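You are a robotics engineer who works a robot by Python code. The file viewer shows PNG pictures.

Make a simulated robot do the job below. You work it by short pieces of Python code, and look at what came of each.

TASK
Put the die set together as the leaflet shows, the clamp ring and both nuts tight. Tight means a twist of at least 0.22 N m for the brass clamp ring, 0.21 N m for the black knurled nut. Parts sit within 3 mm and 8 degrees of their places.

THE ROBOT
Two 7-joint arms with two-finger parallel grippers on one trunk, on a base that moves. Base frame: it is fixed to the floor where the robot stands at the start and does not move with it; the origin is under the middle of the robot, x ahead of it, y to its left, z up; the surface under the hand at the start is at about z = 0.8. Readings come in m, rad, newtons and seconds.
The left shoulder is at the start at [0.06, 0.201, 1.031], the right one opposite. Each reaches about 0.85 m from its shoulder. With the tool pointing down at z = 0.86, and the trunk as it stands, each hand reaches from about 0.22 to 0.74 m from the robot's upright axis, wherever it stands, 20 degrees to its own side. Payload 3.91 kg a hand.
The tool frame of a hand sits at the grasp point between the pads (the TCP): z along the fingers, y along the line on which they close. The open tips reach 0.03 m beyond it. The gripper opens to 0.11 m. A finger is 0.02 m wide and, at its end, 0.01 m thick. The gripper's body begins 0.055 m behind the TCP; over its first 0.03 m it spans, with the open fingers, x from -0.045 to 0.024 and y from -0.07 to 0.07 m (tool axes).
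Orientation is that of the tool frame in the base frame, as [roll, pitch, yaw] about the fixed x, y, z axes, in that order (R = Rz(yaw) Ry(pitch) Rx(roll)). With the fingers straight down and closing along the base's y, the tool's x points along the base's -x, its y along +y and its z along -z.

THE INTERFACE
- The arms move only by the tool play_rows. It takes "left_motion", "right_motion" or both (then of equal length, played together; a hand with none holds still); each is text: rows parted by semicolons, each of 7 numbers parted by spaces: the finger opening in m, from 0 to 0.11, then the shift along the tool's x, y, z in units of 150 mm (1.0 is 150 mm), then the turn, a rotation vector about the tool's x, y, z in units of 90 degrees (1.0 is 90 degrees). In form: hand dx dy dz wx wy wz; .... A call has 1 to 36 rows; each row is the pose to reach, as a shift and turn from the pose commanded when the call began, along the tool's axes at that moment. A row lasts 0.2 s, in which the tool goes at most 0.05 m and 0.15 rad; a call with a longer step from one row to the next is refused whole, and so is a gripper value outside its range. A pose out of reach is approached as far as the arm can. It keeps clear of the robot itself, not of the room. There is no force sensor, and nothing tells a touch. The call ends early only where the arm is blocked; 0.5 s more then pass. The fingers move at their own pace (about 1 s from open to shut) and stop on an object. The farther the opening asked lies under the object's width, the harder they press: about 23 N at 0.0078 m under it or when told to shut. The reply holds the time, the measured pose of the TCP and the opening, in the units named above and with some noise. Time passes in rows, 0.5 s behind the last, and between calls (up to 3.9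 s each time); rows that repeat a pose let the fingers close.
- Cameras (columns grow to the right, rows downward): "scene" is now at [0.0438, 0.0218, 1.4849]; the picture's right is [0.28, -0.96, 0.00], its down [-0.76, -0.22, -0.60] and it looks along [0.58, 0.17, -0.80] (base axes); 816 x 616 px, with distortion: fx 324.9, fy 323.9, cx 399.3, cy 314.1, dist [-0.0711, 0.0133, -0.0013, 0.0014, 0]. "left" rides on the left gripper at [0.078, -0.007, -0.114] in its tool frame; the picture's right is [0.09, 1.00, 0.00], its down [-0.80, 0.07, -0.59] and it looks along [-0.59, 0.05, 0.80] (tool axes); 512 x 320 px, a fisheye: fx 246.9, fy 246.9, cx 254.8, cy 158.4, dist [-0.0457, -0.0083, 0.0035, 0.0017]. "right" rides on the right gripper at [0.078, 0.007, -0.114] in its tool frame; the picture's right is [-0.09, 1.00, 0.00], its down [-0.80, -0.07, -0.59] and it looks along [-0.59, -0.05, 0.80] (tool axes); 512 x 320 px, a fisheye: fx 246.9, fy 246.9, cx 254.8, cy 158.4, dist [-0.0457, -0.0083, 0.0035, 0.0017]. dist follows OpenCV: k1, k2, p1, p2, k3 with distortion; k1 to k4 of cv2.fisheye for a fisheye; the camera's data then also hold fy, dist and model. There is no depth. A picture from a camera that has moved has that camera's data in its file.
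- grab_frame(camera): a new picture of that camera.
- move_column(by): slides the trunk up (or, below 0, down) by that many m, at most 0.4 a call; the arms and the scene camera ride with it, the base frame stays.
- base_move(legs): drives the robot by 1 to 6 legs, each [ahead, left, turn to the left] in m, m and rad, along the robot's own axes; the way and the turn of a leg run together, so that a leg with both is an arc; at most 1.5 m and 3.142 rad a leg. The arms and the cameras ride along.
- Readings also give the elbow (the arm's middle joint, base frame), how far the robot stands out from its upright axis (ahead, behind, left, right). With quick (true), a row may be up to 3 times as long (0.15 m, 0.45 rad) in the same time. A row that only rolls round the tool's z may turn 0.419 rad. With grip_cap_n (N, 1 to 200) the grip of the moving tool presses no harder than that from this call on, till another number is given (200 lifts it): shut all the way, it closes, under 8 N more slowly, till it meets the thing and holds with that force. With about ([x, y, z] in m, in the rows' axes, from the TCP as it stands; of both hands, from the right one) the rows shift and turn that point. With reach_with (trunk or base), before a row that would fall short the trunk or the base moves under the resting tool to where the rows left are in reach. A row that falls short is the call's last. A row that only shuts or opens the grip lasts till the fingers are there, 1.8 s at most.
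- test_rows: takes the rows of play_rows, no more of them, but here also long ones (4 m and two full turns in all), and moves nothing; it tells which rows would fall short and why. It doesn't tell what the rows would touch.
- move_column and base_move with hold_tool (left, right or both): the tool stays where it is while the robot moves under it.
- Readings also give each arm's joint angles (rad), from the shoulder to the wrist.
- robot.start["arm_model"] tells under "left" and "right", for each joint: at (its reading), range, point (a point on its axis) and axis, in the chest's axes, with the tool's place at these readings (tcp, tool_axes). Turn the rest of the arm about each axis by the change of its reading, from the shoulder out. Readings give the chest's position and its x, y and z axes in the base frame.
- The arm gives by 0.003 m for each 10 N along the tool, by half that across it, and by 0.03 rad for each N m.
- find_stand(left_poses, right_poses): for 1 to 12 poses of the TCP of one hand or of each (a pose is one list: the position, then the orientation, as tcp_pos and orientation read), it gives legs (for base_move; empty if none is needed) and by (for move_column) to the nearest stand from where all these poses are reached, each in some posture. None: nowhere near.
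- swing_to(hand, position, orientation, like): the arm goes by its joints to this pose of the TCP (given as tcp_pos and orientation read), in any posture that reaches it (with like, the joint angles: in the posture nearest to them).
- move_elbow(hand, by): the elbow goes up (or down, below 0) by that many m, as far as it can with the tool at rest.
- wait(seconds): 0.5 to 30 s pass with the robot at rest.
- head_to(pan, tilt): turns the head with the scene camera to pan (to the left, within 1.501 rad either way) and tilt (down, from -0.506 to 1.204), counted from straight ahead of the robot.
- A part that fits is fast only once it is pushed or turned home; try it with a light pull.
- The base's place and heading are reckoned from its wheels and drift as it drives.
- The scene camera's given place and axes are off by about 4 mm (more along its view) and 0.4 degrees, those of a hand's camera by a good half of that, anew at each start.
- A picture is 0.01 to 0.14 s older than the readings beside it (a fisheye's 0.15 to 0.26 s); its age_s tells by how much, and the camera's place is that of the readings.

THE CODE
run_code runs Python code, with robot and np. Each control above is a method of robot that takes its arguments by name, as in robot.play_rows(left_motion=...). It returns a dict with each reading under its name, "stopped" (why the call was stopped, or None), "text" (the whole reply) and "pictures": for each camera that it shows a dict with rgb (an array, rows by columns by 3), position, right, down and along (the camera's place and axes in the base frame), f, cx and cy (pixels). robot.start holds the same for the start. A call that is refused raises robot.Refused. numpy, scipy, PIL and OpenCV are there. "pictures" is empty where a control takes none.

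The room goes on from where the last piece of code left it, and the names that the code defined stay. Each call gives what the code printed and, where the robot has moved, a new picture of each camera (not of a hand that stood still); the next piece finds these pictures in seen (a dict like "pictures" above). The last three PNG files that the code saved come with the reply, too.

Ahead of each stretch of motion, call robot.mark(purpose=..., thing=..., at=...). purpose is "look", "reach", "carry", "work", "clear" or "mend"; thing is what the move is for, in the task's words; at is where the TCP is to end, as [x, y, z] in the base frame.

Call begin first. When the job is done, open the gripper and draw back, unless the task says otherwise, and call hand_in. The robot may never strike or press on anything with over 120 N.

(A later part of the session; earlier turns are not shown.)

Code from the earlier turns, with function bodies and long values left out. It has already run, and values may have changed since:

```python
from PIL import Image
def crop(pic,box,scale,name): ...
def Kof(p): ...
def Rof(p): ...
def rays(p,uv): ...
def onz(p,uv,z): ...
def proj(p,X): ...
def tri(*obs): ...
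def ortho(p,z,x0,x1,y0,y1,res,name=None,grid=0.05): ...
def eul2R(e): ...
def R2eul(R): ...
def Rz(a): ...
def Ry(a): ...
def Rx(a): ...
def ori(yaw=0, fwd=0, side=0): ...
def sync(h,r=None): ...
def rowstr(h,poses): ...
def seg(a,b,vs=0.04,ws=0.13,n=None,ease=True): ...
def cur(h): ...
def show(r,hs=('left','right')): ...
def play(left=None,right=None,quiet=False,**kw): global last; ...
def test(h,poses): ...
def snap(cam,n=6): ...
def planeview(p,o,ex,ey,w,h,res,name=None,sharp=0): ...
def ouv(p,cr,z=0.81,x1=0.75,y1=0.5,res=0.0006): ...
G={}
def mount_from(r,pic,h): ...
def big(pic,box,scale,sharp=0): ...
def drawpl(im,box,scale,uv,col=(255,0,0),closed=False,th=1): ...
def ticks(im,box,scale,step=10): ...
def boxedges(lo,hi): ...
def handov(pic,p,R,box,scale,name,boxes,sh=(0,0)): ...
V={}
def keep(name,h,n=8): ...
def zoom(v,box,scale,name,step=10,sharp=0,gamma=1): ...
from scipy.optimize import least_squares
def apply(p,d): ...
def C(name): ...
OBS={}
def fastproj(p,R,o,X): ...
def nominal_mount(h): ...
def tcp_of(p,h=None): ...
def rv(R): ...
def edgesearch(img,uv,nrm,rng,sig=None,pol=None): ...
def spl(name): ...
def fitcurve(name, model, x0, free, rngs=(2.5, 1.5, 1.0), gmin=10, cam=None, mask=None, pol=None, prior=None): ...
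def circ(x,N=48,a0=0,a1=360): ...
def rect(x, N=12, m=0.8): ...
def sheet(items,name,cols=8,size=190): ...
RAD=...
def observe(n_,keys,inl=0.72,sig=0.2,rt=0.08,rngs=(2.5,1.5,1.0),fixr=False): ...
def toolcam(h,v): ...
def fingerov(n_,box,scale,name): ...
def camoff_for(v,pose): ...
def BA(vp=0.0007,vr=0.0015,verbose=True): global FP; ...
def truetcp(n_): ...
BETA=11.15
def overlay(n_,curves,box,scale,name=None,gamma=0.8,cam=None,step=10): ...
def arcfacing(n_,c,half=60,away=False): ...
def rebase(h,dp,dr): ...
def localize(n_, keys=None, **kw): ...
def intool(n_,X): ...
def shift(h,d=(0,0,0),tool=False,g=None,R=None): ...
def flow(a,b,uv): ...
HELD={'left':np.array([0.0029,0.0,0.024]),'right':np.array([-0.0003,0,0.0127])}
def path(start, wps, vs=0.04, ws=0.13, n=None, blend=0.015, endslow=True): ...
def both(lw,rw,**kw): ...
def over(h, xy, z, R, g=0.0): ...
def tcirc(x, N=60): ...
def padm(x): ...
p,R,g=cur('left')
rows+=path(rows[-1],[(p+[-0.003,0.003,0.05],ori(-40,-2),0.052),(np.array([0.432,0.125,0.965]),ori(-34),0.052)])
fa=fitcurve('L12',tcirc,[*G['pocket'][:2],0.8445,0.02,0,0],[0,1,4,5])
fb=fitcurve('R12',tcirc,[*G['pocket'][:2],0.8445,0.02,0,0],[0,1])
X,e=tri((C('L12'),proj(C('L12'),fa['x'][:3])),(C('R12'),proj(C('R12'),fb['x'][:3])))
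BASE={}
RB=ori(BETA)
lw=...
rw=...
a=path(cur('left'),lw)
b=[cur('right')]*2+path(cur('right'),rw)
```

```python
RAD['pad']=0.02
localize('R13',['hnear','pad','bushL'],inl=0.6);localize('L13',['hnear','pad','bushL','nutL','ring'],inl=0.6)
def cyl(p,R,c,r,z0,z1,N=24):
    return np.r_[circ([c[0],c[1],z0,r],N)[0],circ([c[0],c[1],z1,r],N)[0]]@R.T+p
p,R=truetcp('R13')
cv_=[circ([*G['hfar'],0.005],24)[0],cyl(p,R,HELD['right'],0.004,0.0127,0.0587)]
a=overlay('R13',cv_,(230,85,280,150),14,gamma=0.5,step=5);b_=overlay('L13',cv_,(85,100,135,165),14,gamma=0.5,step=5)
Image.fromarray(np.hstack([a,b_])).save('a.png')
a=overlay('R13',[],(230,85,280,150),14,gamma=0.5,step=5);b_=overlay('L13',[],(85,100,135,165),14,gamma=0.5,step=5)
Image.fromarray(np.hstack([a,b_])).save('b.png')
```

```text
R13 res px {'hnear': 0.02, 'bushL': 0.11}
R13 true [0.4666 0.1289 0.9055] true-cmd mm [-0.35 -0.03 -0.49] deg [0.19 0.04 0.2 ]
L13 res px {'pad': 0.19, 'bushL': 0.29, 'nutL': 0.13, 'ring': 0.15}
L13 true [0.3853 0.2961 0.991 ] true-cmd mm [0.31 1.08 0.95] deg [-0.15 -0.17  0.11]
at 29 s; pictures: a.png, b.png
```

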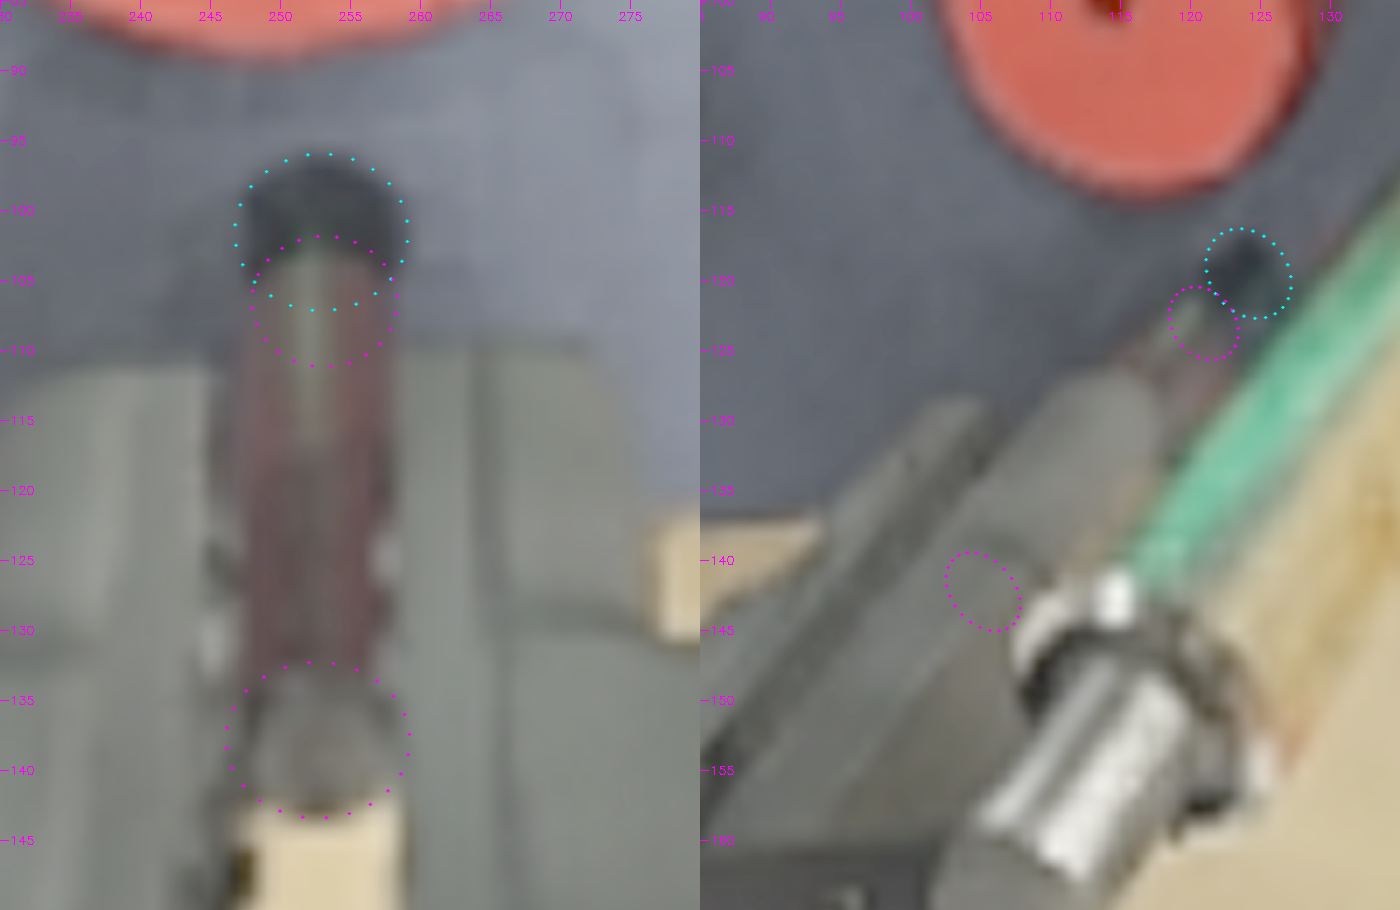

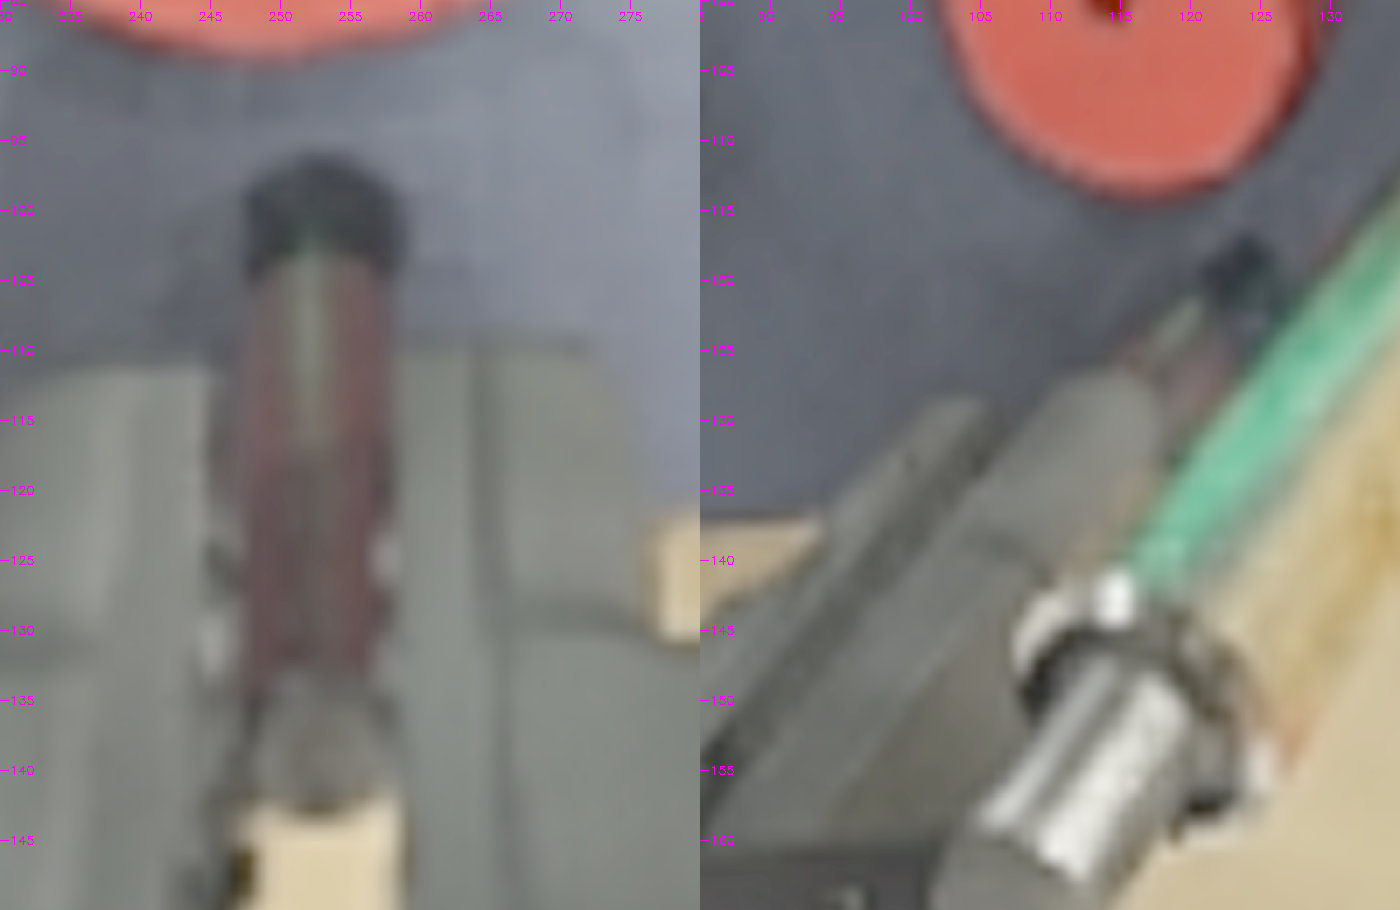

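```python
p=cur('right')[0]+[0.0002,0,0]
robot.mark(purpose='carry',thing='dowel pin',at=[float(p[0]),float(p[1]),0.888])
r=play(right=[(np.r_[p[:2],z],RB,0) for z in (0.902,0.898,0.895,0.892,0.889)])
keep('R14','right');localize('R14',['hnear','pad','bushL'],inl=0.5)
p,R=truetcp('R14')
a=overlay('R14',[circ([*G['hfar'],0.005],24)[0],cyl(p,R,HELD['right'],0.004,0.0127,0.0587)],(230,85,280,150),12,'a.png',gamma=0.5,step=5)
```

```text
right t=29.9 pos [0.4668 0.1294 0.8887] err mm [-0.4  0.5 -0.3] rot err deg [ 0.17 -0.08  0.23] w 0.0068 q [-0.77  1.08 -0.15  1.26 -0.16  1.03  0.58]
R14 res px {'hnear': 0.19, 'pad': 0.4, 'bushL': 0.19}
R14 true [0.4671 0.1285 0.8899] true-cmd mm [-0.11 -0.4   0.95] deg [ 0.19 -0.03  0.2 ]
at 30 s; pictures: scene, right, a.png
```

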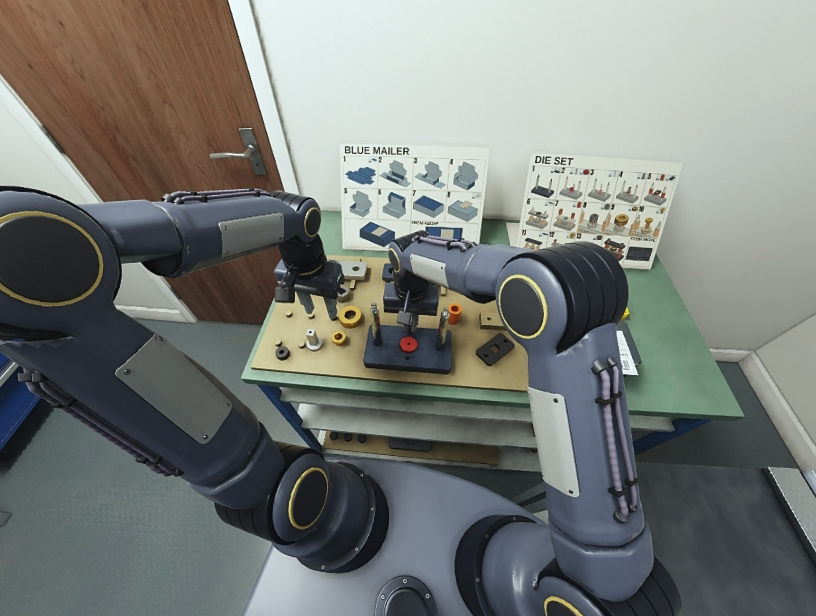

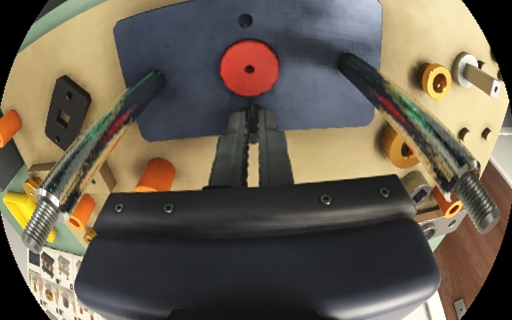

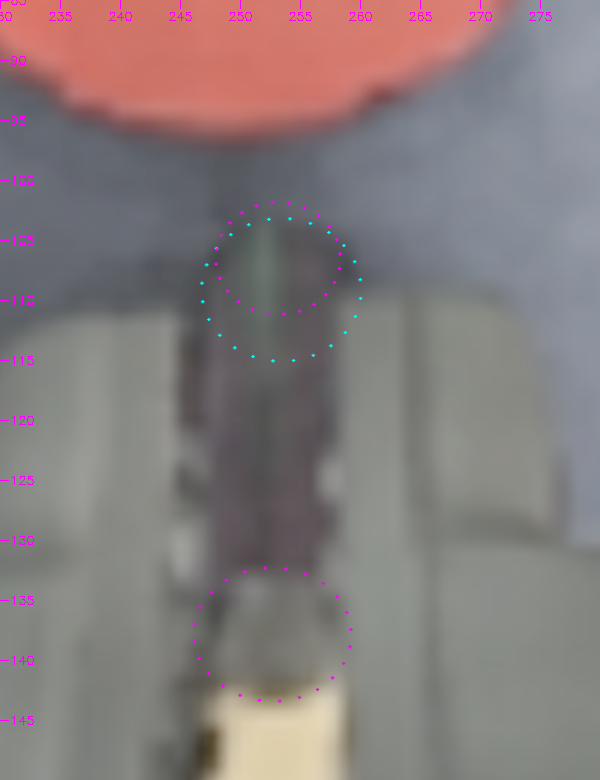

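```python
p=cur('right')[0]
robot.mark(purpose='work',thing='dowel pin',at=[float(p[0]),float(p[1]),0.877])
r=play(right=[(np.r_[p[:2],z],RB,0) for z in (0.885,0.881,0.878,0.876)])
keep('R15','right');localize('R15',['hnear','pad','bushL'],inl=0.5)
p,R=truetcp('R15')
a=overlay('R15',[circ([*G['hfar'],0.005],24)[0],cyl(p,R,HELD['right'],0.004,0.0127,0.0587)],(230,85,280,150),12,'a.png',gamma=0.5,step=5)
```

```text
right t=30.8 pos [0.4661 0.1297 0.8815] err mm [-1.1  0.8  5.5] rot err deg [0.15 0.03 0.23] w 0.0068 q [-0.76  1.09 -0.15  1.26 -0.16  1.02  0.58]
R15 res px {'hnear': 0.11, 'pad': 0.45, 'bushL': 0.18}
R15 true [0.4671 0.1286 0.8814] true-cmd mm [-0.14 -0.33  5.38] deg [0.13 0.03 0.23]
at 31 s; pictures: scene, right, a.png
```

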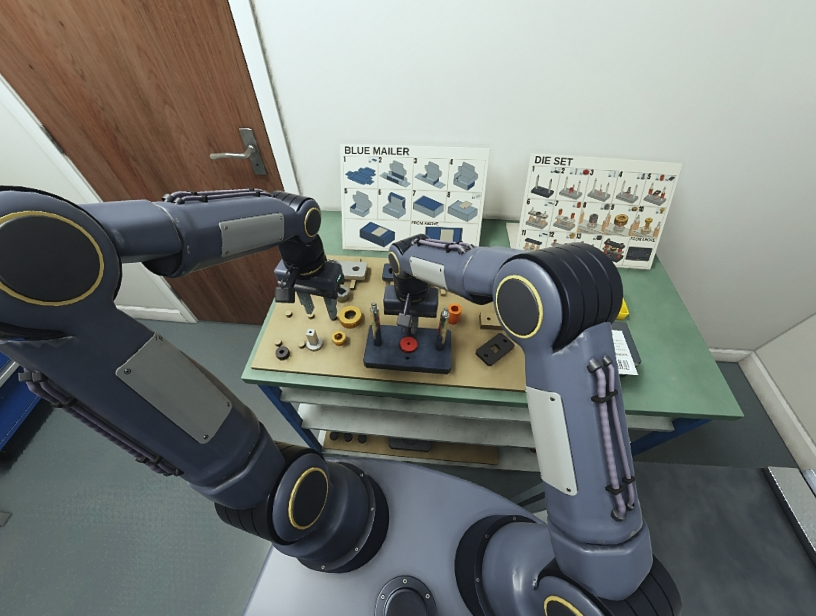

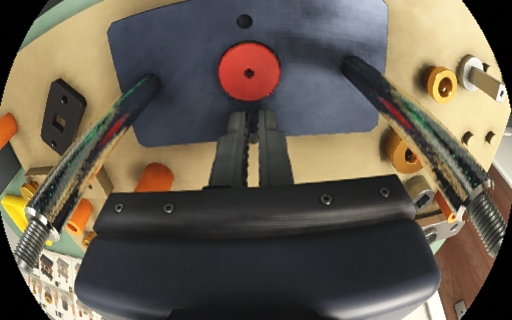

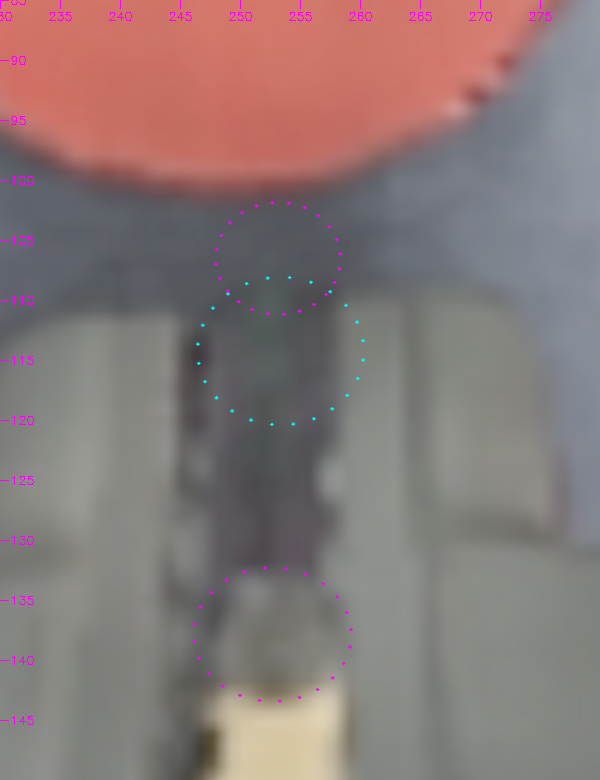

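```python
p=cur('right')[0]
r=play(right=[(np.r_[p[:2],z],RB,0) for z in (0.874,0.872)])
keep('R16','right');localize('R16',['hnear','pad','bushL'],inl=0.5)
print(flow('R15','R16',[(252.5,140),(249,72),(245,21),(441,86)]))
```

```text
right t=31.6 pos [0.4679 0.1288 0.8787] err mm [ 0.7 -0.1  6.7] rot err deg [ 0.43 -0.21  0.29] w 0.0069 q [-0.76  1.09 -0.15  1.26 -0.16  1.01  0.58]
R16 res px {'hnear': 0.22, 'pad': 0.38, 'bushL': 0.2}
R16 true [0.468  0.1288 0.8794] true-cmd mm [ 0.8  -0.14  7.39] deg [ 0.34 -0.23  0.26]
[[-0.1265  1.5277]
 [-0.3659 -1.1012]
 [-0.4122 -1.3948]
 [ 1.1383 -0.4964]]
at 32 s; pictures: scene
```

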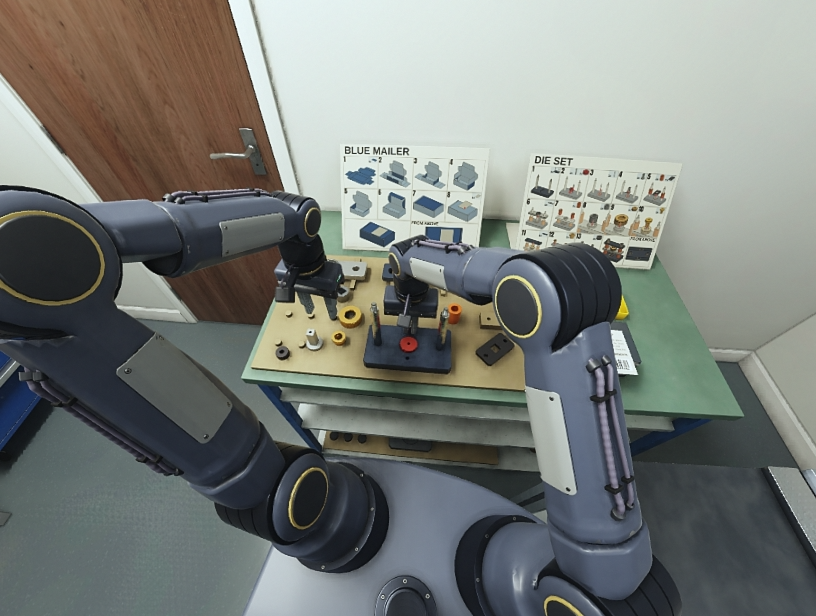

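```python
p=cur('right')[0]
r=play(right=[(np.r_[p[:2],z],RB,0) for z in (0.878,0.882,0.8835)])
keep('R17','right');localize('R17',['hnear','pad','bushL'],inl=0.5)
print(flow('R16','R17',[(252.5,141),(249,72),(245,21),(441,86)]))
keep('L17','left')
tiles=[big(V[n_],(232,95,272,150),9) for n_ in ('R15','R16','R17')];Image.fromarray((255*(np.hstack(tiles)/255.)**0.5).astype(np.uint8)).save('a.png')
```

```text
right t=32.6 pos [0.4676 0.1285 0.8832] err mm [ 0.4 -0.4 -0.3] rot err deg [ 0.43 -0.21  0.29] w 0.0068 q [-0.77  1.08 -0.15  1.26 -0.16  1.02  0.58]
R17 res px {'hnear': 0.25, 'pad': 0.21, 'bushL': 0.56}
R17 true [0.4679 0.1286 0.8826] true-cmd mm [ 0.7  -0.31 -0.9 ] deg [ 0.3  -0.19  0.24]
[[-0.0718  0.6931]
 [ 0.4232 -0.7531]
 [ 0.3256 -0.2009]
 [-1.4011 -1.2746]]
at 33 s; pictures: scene, right, a.png
```

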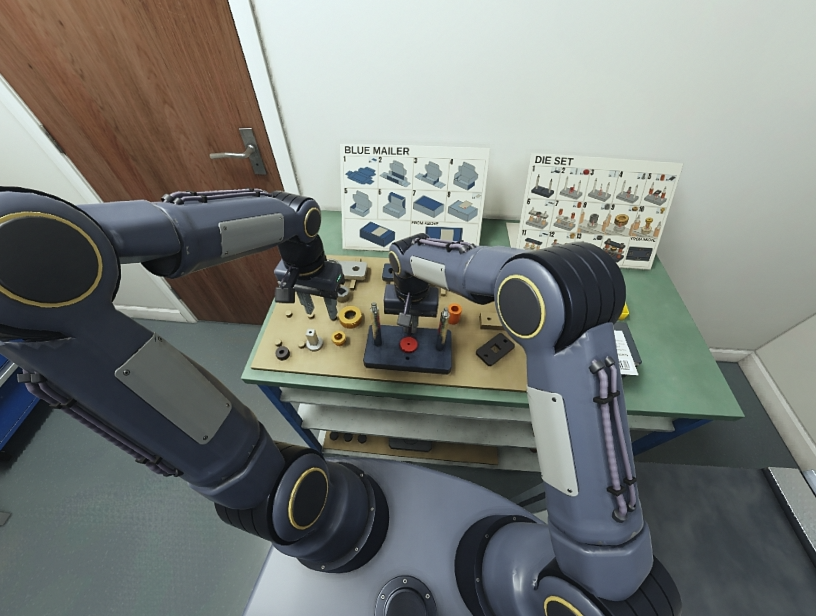

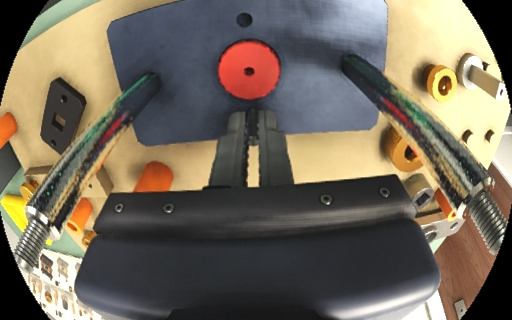

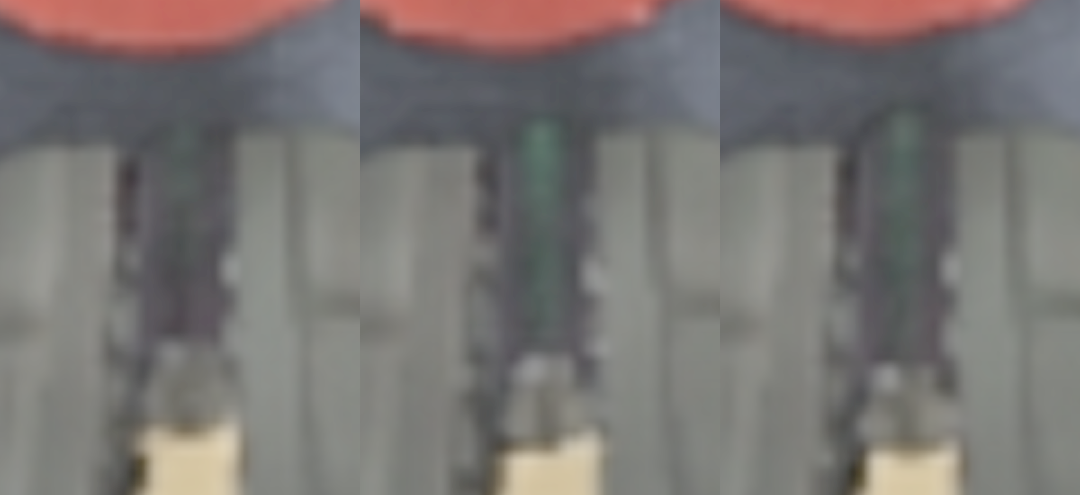

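```python
p=cur('right')[0]
robot.mark(purpose='work',thing='dowel pin',at=[float(p[0]),float(p[1]),0.898])
Z=lambda z,g,R=RB:(np.r_[p[:2],z],R,g)
r=play(right=[Z(0.8795,0),Z(0.878,0),Z(0.878,0.018),Z(0.892,0.018),Z(0.906,0.018)])
keep('R18','right');keep('L18','left');localize('R18',['hnear','pad','bushL'],inl=0.5);localize('L18',['hnear','pad','bushL','nutL','ring'],inl=0.6)
cv_=[circ([*G['hfar'],0.005],24)[0],circ([*G['hfar'][:2],0.8687,0.004],24)[0]]
a=overlay('R18',cv_,(230,85,280,150),12,gamma=0.5,step=5);b_=overlay('L18',cv_,(85,100,135,165),12,gamma=0.5,step=5)
Image.fromarray(np.hstack([a,b_])).save('a.png')
```

```text
right t=34.6 pos [0.4671 0.1283 0.9068] err mm [-0.1 -0.6  0.8] rot err deg [-0.19  0.2  -0.17] w 0.0179 q [-0.78  1.05 -0.15  1.24 -0.16  1.08  0.59]
R18 res px {'hnear': 0.27, 'pad': 0.56, 'bushL': 0.09}
R18 true [0.4667 0.1285 0.9065] true-cmd mm [-0.45 -0.43  0.46] deg [-0.19  0.18 -0.22]
L18 res px {'pad': 0.19, 'bushL': 0.27, 'nutL': 0.03, 'ring': 0.02}
L18 true [0.3848 0.2955 0.9907] true-cmd mm [-0.17  0.49  0.68] deg [-0.11 -0.16  0.03]
at 35 s; pictures: scene, right, a.png
```

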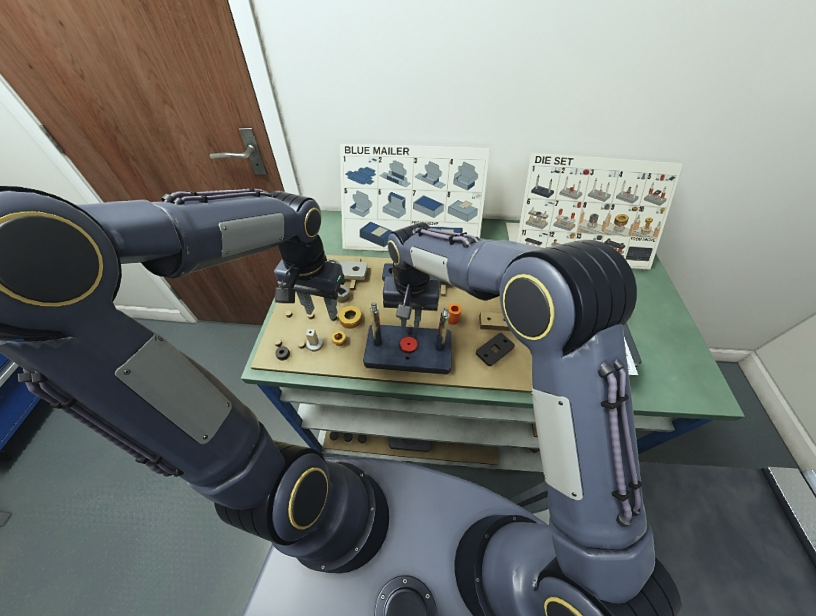

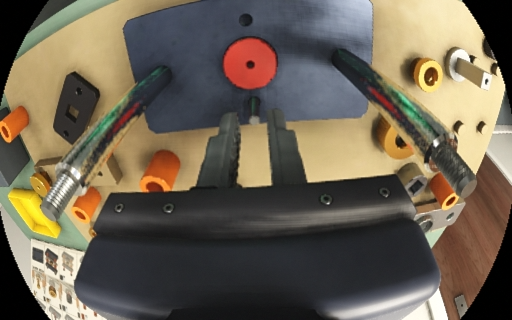

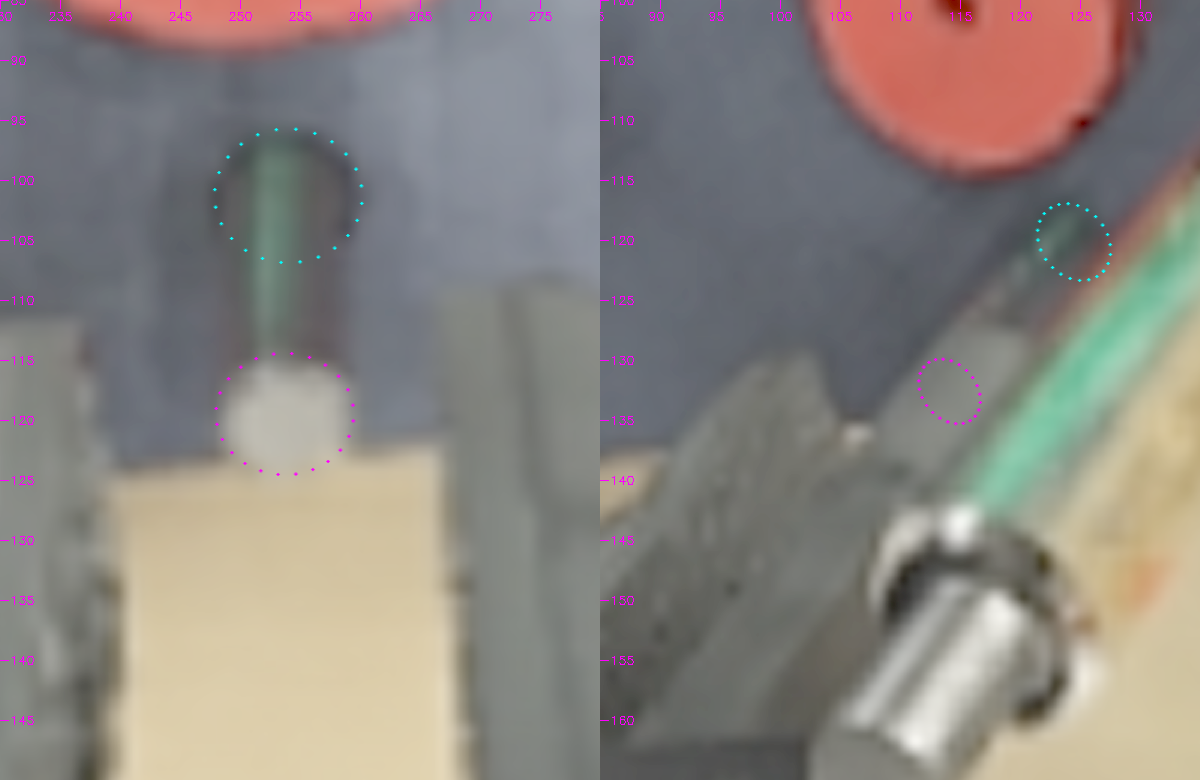

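```python
r=play(right=[Z(0.906,0),Z(0.900,0),Z(0.895,0),Z(0.890,0),Z(0.886,0)])
keep('R19','right');localize('R19',['hnear','pad','bushL'],inl=0.5);
```

```text
right t=36.5 pos [0.469  0.131  0.8998] err mm [ 1.8  2.1 13.8] rot err deg [ 0.55 -0.24 -0.23] w 0.0001 q [-0.77  1.07 -0.15  1.24 -0.16  1.06  0.58]
R19 res px {'hnear': 0.12, 'bushL': 0.08}
R19 true [0.4682 0.1306 0.9005] true-cmd mm [ 0.98  1.69 14.45] deg [ 0.48 -0.29 -0.25]
at 37 s; pictures: scene, right
```

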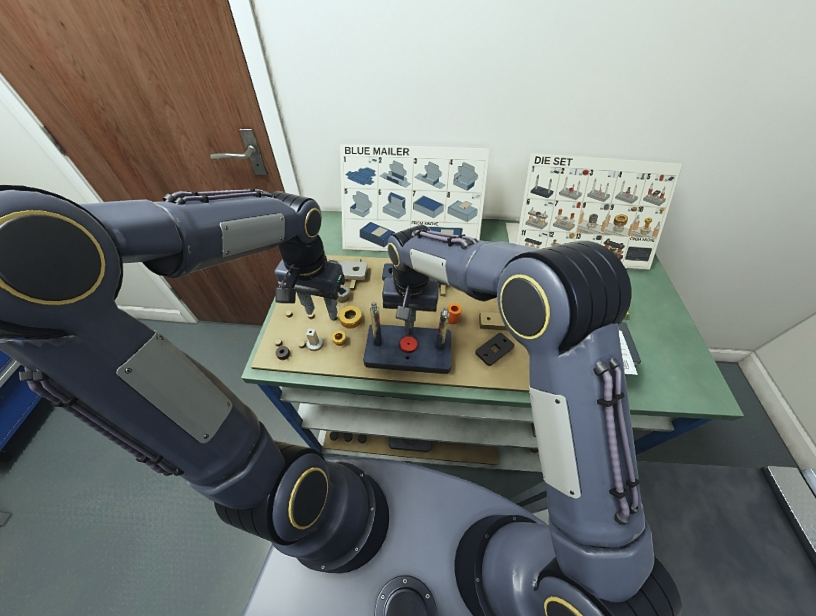

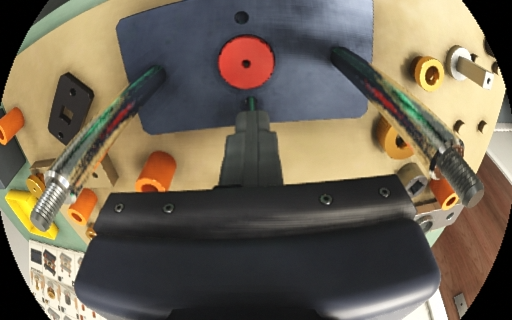

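```python
G['dowF']=np.array([*G['hfar'][:2],0.870])
d2=G['dow2']
robot.mark(purpose='reach',thing='second dowel pin',at=[float(d2[0]),float(d2[1]),0.872])
rw=[(np.r_[p[:2],0.945],RB,0.006),(np.array([0.505,0.09,0.955]),RB,0.016),(np.array([d2[0]-0.005,d2[1]+0.01,0.945]),RB,0.024),(np.r_[d2[:2],0.915],RB,0.024),(np.r_[d2[:2],0.872],RB,0.024)]
r=play(right=path(cur('right'),rw))
keep('R20','right');localize('R20',['spA','spC','upunch','nutR'],inl=0.6)
print(intool('R20',G['dow2']))
a=overlay('R20',[circ([*G['dow2'],0.004],24)[0]],(225,95,285,155),10,'a.png',gamma=0.7,step=5)
```

```text
right t=39.6 pos [ 0.577  -0.0905  0.8723] err mm [-0.2 -1.6  0.3] rot err deg [ 0.03  0.3  -0.  ] w 0.024 q [-0.34  0.98 -0.2   1.24 -0.21  1.03  0.15]
R20 res px {'spA': 0.09, 'spC': 0.13, 'upunch': 0.14, 'nutR': 0.48}
R20 true [ 0.5771 -0.0896  0.8718] true-cmd mm [-0.13 -0.74 -0.23] deg [ 0.   0.3 -0.1]
[-0.0003  0.0007  0.0137]
at 40 s; pictures: scene, right, a.png
```

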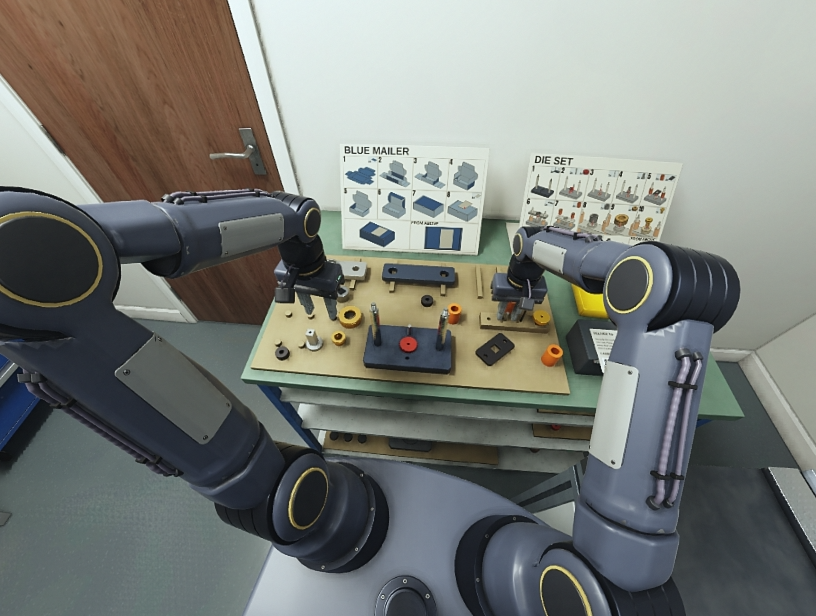

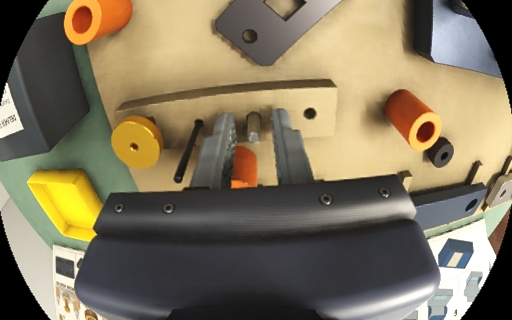

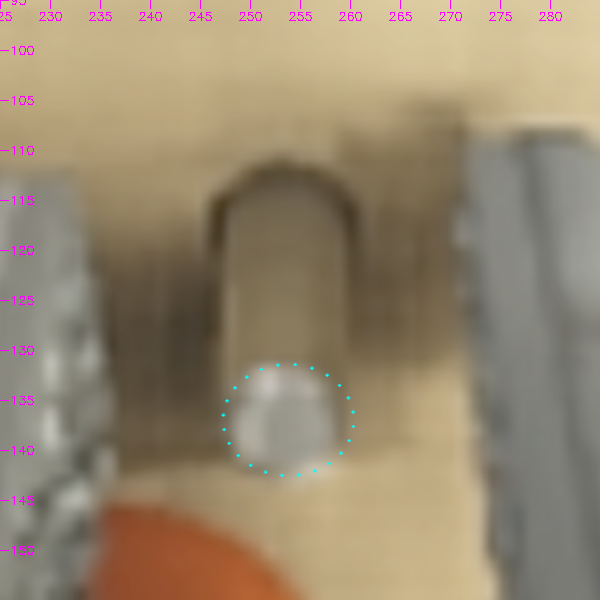

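```python
def ok(h,w):
    r=robot.test_rows(**{h+'_motion':rowstr(h,w)})
    if 'every row' not in r['text']: raise RuntimeError(r['text'])
p=cur('right')[0]
HELD['right']=np.array([-0.0004,0,0.0137])
rw=[(np.r_[p[:2],0.925],RB,0),(np.array([0.50,-0.05,0.955]),RB,0),(np.array([0.40,0.02,0.955]),RB,0),over('right',G['hnear'],0.948,RB),over('right',G['hnear'],0.905,RB)]
ok('right',rw)
r=play(right=[(p,RB,0)])
keep('R21','right');localize('R21',['spA','spC','upunch','nutR'],inl=0.6);print(intool('R21',G['dow2']))
robot.mark(purpose='carry',thing='second dowel pin',at=list(map(float,rw[-1][0])))
r=play(right=path(cur('right'),rw))
keep('R22','right');keep('L22','left')
localize('R22',['hnear','pad','bushL','ring'],inl=0.5);localize('L22',['hnear','pad','bushL','nutL','ring'],inl=0.6)
p,R=truetcp('R22')
cv_=[circ([*G['hnear'],0.005],24)[0],cyl(p,R,HELD['right'],0.004,0.0137,0.0597)]
a=overlay('R22',cv_,(230,85,280,150),12,gamma=0.5,step=5);b_=overlay('L22',cv_,(80,55,130,120),12,gamma=0.5,step=5)
Image.fromarray(np.hstack([a,b_])).save('a.png')
```

```text
right t=40.4 pos [ 0.5767 -0.0902  0.8726] err mm [-0.5 -1.3  0.6] rot err deg [-0.02 -0.06 -0.17] w 0.0068 q [-0.34  0.97 -0.2   1.25 -0.21  1.02  0.15]
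R21 res px {'spA': 0.2, 'spC': 0.04, 'upunch': 0.16, 'nutR': 0.29}
R21 true [ 0.5767 -0.0891  0.8722] true-cmd mm [-0.56 -0.19  0.22] deg [-0.03 -0.04 -0.17]
[-0.0006  0.0001  0.0142]
right t=43.3 pos [0.3999 0.1152 0.9051] err mm [-0.4 -0.6  0.1] rot err deg [-0.16  0.03 -0.12] w 0.0069 q [-0.87  0.92 -0.16  1.52 -0.16  0.95  0.67]
R22 res px {'hnear': 0.24, 'bushL': 0.18}
R22 true [0.3995 0.115  0.9058] true-cmd mm [-0.74 -0.8   0.78] deg [-0.17  0.11 -0.17]
L22 res px {'hnear': 0.14, 'pad': 0.16, 'bushL': 0.34, 'nutL': 0.19, 'ring': 0.19}
L22 true [0.3848 0.2951 0.9907] true-cmd mm [-0.22  0.14  0.65] deg [-0.09 -0.21  0.08]
at 43 s; pictures: scene, right, a.png
```

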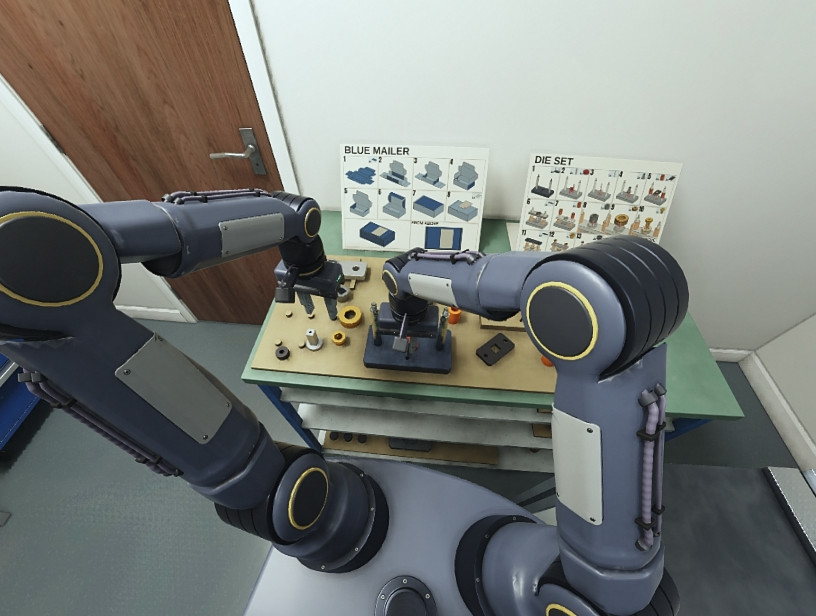

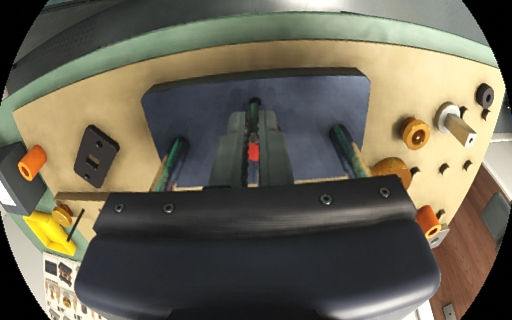

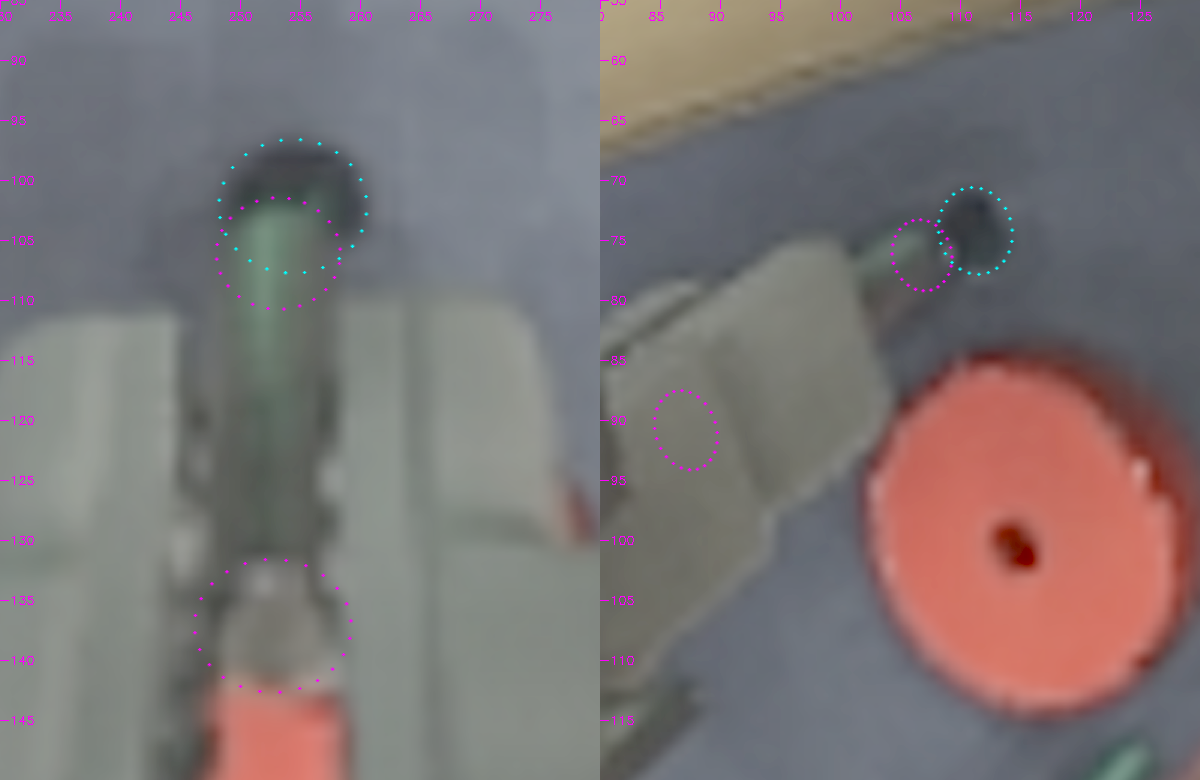

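```python
p=cur('right')[0]+[0.0007,0.0009,0]
robot.mark(purpose='carry',thing='second dowel pin',at=[float(p[0]),float(p[1]),0.883])
r=play(right=[Z(z,0) for z in (0.902,0.899,0.896,0.893,0.890)])
if r['right_tcp_pos'][2]-0.890<0.0025:
    r=play(right=[Z(z,0) for z in (0.886,0.883,0.8805)])
keep('R23','right');localize('R23',['bushL','nutL'],inl=0.5)
print(flow('R22','R23',[(252.5,141)]))
p_,R=truetcp('R23')
a=overlay('R23',[circ([*G['hnear'],0.005],24)[0],cyl(p_,R,HELD['right'],0.004,0.0137,0.0597)],(230,85,280,150),12,'a.png',gamma=0.5,step=5)
```

```text
right t=44.6 pos [0.3997 0.1159 0.8909] err mm [-1.3 -0.8  0.9] rot err deg [-0.29  0.12 -0.11] w 0.0069 q [-0.86  0.95 -0.16  1.53 -0.16  0.92  0.68]
right t=45.4 pos [0.3999 0.1166 0.8834] err mm [-1.1 -0.1  2.9] rot err deg [-0.27  0.01 -0.12] w 0.0069 q [-0.86  0.97 -0.16  1.53 -0.16  0.9   0.68]
R23 res px {'bushL': 0.2, 'nutL': 0.35}
R23 true [0.4004 0.1164 0.8834] true-cmd mm [-0.62 -0.32  2.87] deg [-0.29  0.05 -0.14]
[[0.1148 0.6686]]
at 45 s; pictures: scene, right, a.png
```

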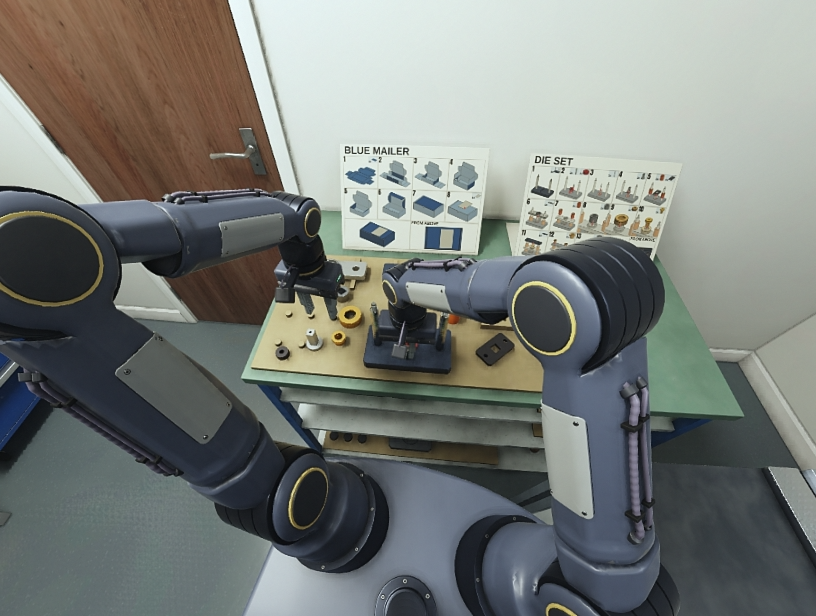

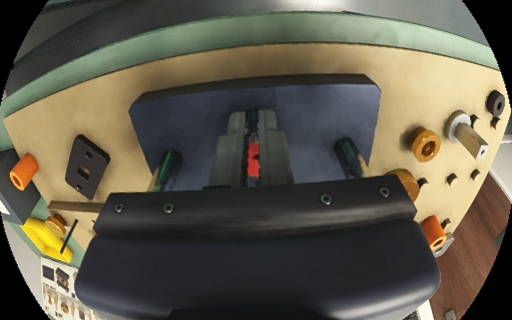

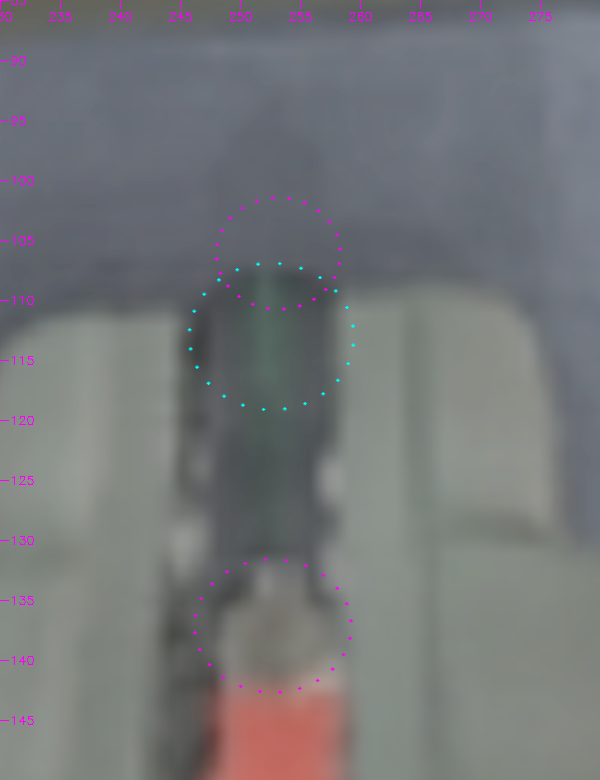

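```python
G['dowN']=np.array([*G['hnear'][:2],0.870])
def sil(cam,A,B,r,N=20,m=(0.1,0.9)):
    A=np.array(A);B=np.array(B);d=(B-A)/np.linalg.norm(B-A);s=np.linspace(*m,N)[:,None];Q=A+(B-A)*s
    v=np.array(cam['position'])-Q;v=v-np.outer(v@d,d);L=np.linalg.norm(v,axis=1)[:,None];v=v/L;n=np.cross(d,v)
    c=r/L;sn=np.sqrt(1-c*c)
    return np.r_[Q+r*(c*v+sn*n),Q+r*(c*v-sn*n)],np.r_[np.tile(d,(N,1)),np.tile(-d,(N,1))]
def multifit(views,model,x0,free,rngs=(2.5,1.5,1.0),gmin=10,prior=None,masks={}):
    # model(name,x)->(points,tangents); shared parameters over several views
    x=np.array(x0,float);free=list(free);xs=x.copy();cams={n_:C(n_) for n_ in views};RO={n_:(Rof(c),np.array(c['position'])) for n_,c in cams.items()}
    for rng in rngs:
        D={}
        for n_ in views:
            p=cams[n_];R,o=RO[n_];X,T=model(n_,p,x);uv=fastproj(p,R,o,X);t=fastproj(p,R,o,X+T*1e-5)-uv;t/=np.linalg.norm(t,axis=1)[:,None]+1e-12;n=np.c_[t[:,1],-t[:,0]]
            s,g=edgesearch(spl(n_),uv,n,rng);k=g>gmin
            if n_ in masks: k&=masks[n_](uv)
            D[n_]=(uv+s[:,None]*n,n,k,np.sqrt(np.minimum(g[k]/40,1)))
        def res(y,n_):
            e,n,k,w=D[n_];return ((fastproj(cams[n_],*RO[n_],model(n_,cams[n_],y)[0])-e)*n).sum(1)[k]
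        def f(z):
            y=x.copy();y[free]=z;r_=np.concatenate([res(y,n_)*D[n_][3] for n_ in views])
            return r_ if prior is None else np.r_[r_,0.25*(z-xs[free])/np.array(prior)]
        x[free]=least_squares(f,x[free],loss='cauchy',f_scale=0.25,x_scale=0.001).x
    return x,{n_:round(float(np.sum(np.abs(res(x,n_))<0.4)/len(D[n_][2])),2) for n_ in views}
rodm=lambda n_,c,x:sil(c,[x[0],x[1],0.832],[x[2],x[3],0.896],x[4])
x,inl=multifit(['R3','R4','R6','R7','R20'],rodm,[0.584,-0.1275,0.584,-0.1275,0.002],range(5));print(x,inl)
print(tri((C('R3'),(150.4,135.1)),(C('R4'),(118.5,183)),(C('R20'),(178.5,179)),(C('R2'),(225,62))))
tl=[overlay(n_,[rodm(n_,C(n_),x)[0],circ([x[2],x[3],0.898,0.002],12)[0]],b,7,step=10) for n_,b in (('R3',(135,85,195,165)),('R4',(105,115,165,195)),('R20',(160,110,220,190)))];Image.fromarray(np.hstack(tl)).save('a.png')
tc=toolcam('right',V['R3'])
for uv in [(104,193),(401,175),(90,237),(413,220)]:
    d=rays(tc,uv)[0];o=tc['position'];print(uv,o+d*(0.024-o[0])/d[0])
```

```text
[ 0.5857 -0.1288  0.5856 -0.1286  0.0023] {'R3': 1.0, 'R4': 1.0, 'R6': 0.95, 'R7': 1.0, 'R20': 0.82}
(array([ 0.5839, -0.1264,  0.8949]), [0.9, 0.5, 0.9, 1.5])
(104, 193) [ 0.024  -0.0566 -0.057 ]
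(401, 175) [ 0.024   0.0563 -0.0574]
(90, 237) [ 0.024  -0.0524 -0.079 ]
(413, 220) [ 0.024   0.0513 -0.0779]
at 45 s; pictures: a.png
```

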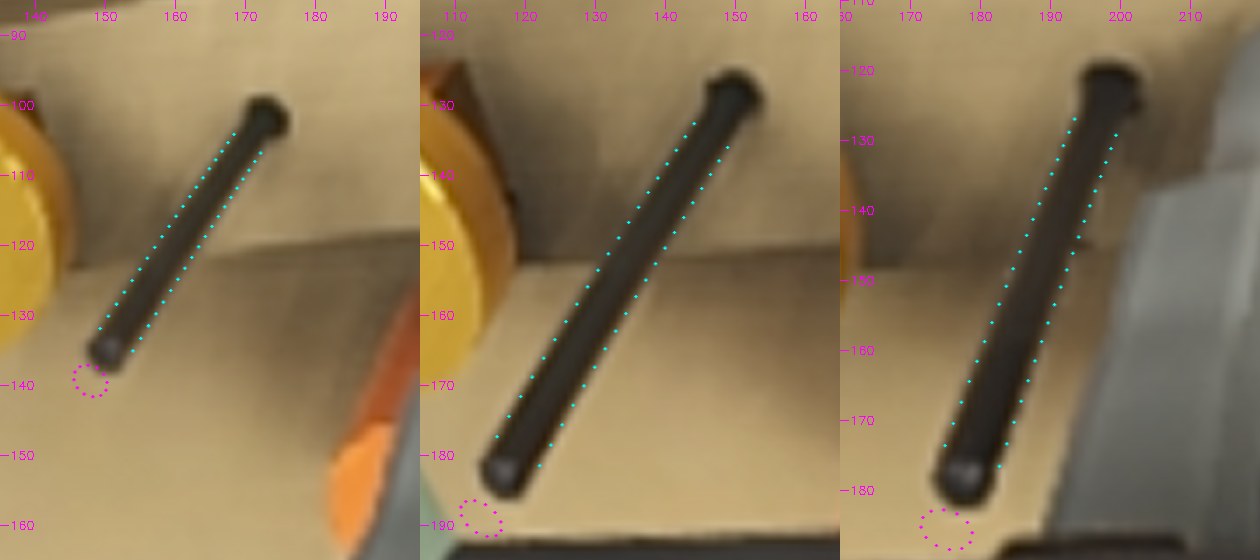

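```python
G['rod']=np.array([0.5851,-0.1281,0.893]); 
for key in [k for k in OBS if k[1]=='rod']: del OBS[key]
p=cur('right')[0];RR=ori(36);rd=G['rod']
robot.mark(purpose='clear',thing='second dowel pin',at=[float(p[0]),float(p[1]),0.95])
r=play(right=[Z(0.8825,0),Z(0.8825,0.018)],quiet=True)
rw=[(np.r_[p[:2],0.95],RB,0.018),(np.array([0.405,0.02,0.958]),ori(18),0.018),(np.array([0.56,-0.11,0.958]),RR,0.018),(np.r_[rd[:2],0.945],RR,0.018),(np.r_[rd[:2],0.875],RR,0.018)]
ok('right',rw)
robot.mark(purpose='reach',thing='core rod',at=list(map(float,rw[-1][0])))
r=play(right=path(cur('right'),rw))
keep('R24','right');localize('R24',['spA','spC','upunch','nutR'],inl=0.6)
x,inl=multifit(['R24'],lambda n_,c,x:sil(c,[x[0]-np.sin(np.radians(36))*x[2],x[1]+np.cos(np.radians(36))*x[2],0.832],[x[0]-np.sin(np.radians(36))*x[3],x[1]+np.cos(np.radians(36))*x[3],0.89],0.0022),[*rd[:2],0,0],[2,3]);print(x,inl)
print(intool('R24',rd))
a=overlay('R24',[circ([*rd,0.002],24)[0],circ([*rd[:2],0.830,0.003],24)[0]],(215,95,295,195),8,'a.png',gamma=0.7,step=5)
```

```text
right t=50.7 pos [ 0.5855 -0.1293  0.8752] err mm [ 0.4 -1.2  0.2] rot err deg [-0.09  0.07  0.02] w 0.0179 q [-0.23  0.94 -0.13  1.23 -0.28  1.04 -0.32]
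R24 res px {'spA': 0.23, 'upunch': 0.36}
R24 true [ 0.5848 -0.1292  0.875 ] true-cmd mm [-0.34 -1.15 -0.01] deg [-0.14  0.14 -0.11]
[ 0.5851 -0.1281  0.0007  0.0002] {'R24': 0.6}
[-0.0009  0.0007 -0.018 ]
at 51 s; pictures: scene, right, a.png
```

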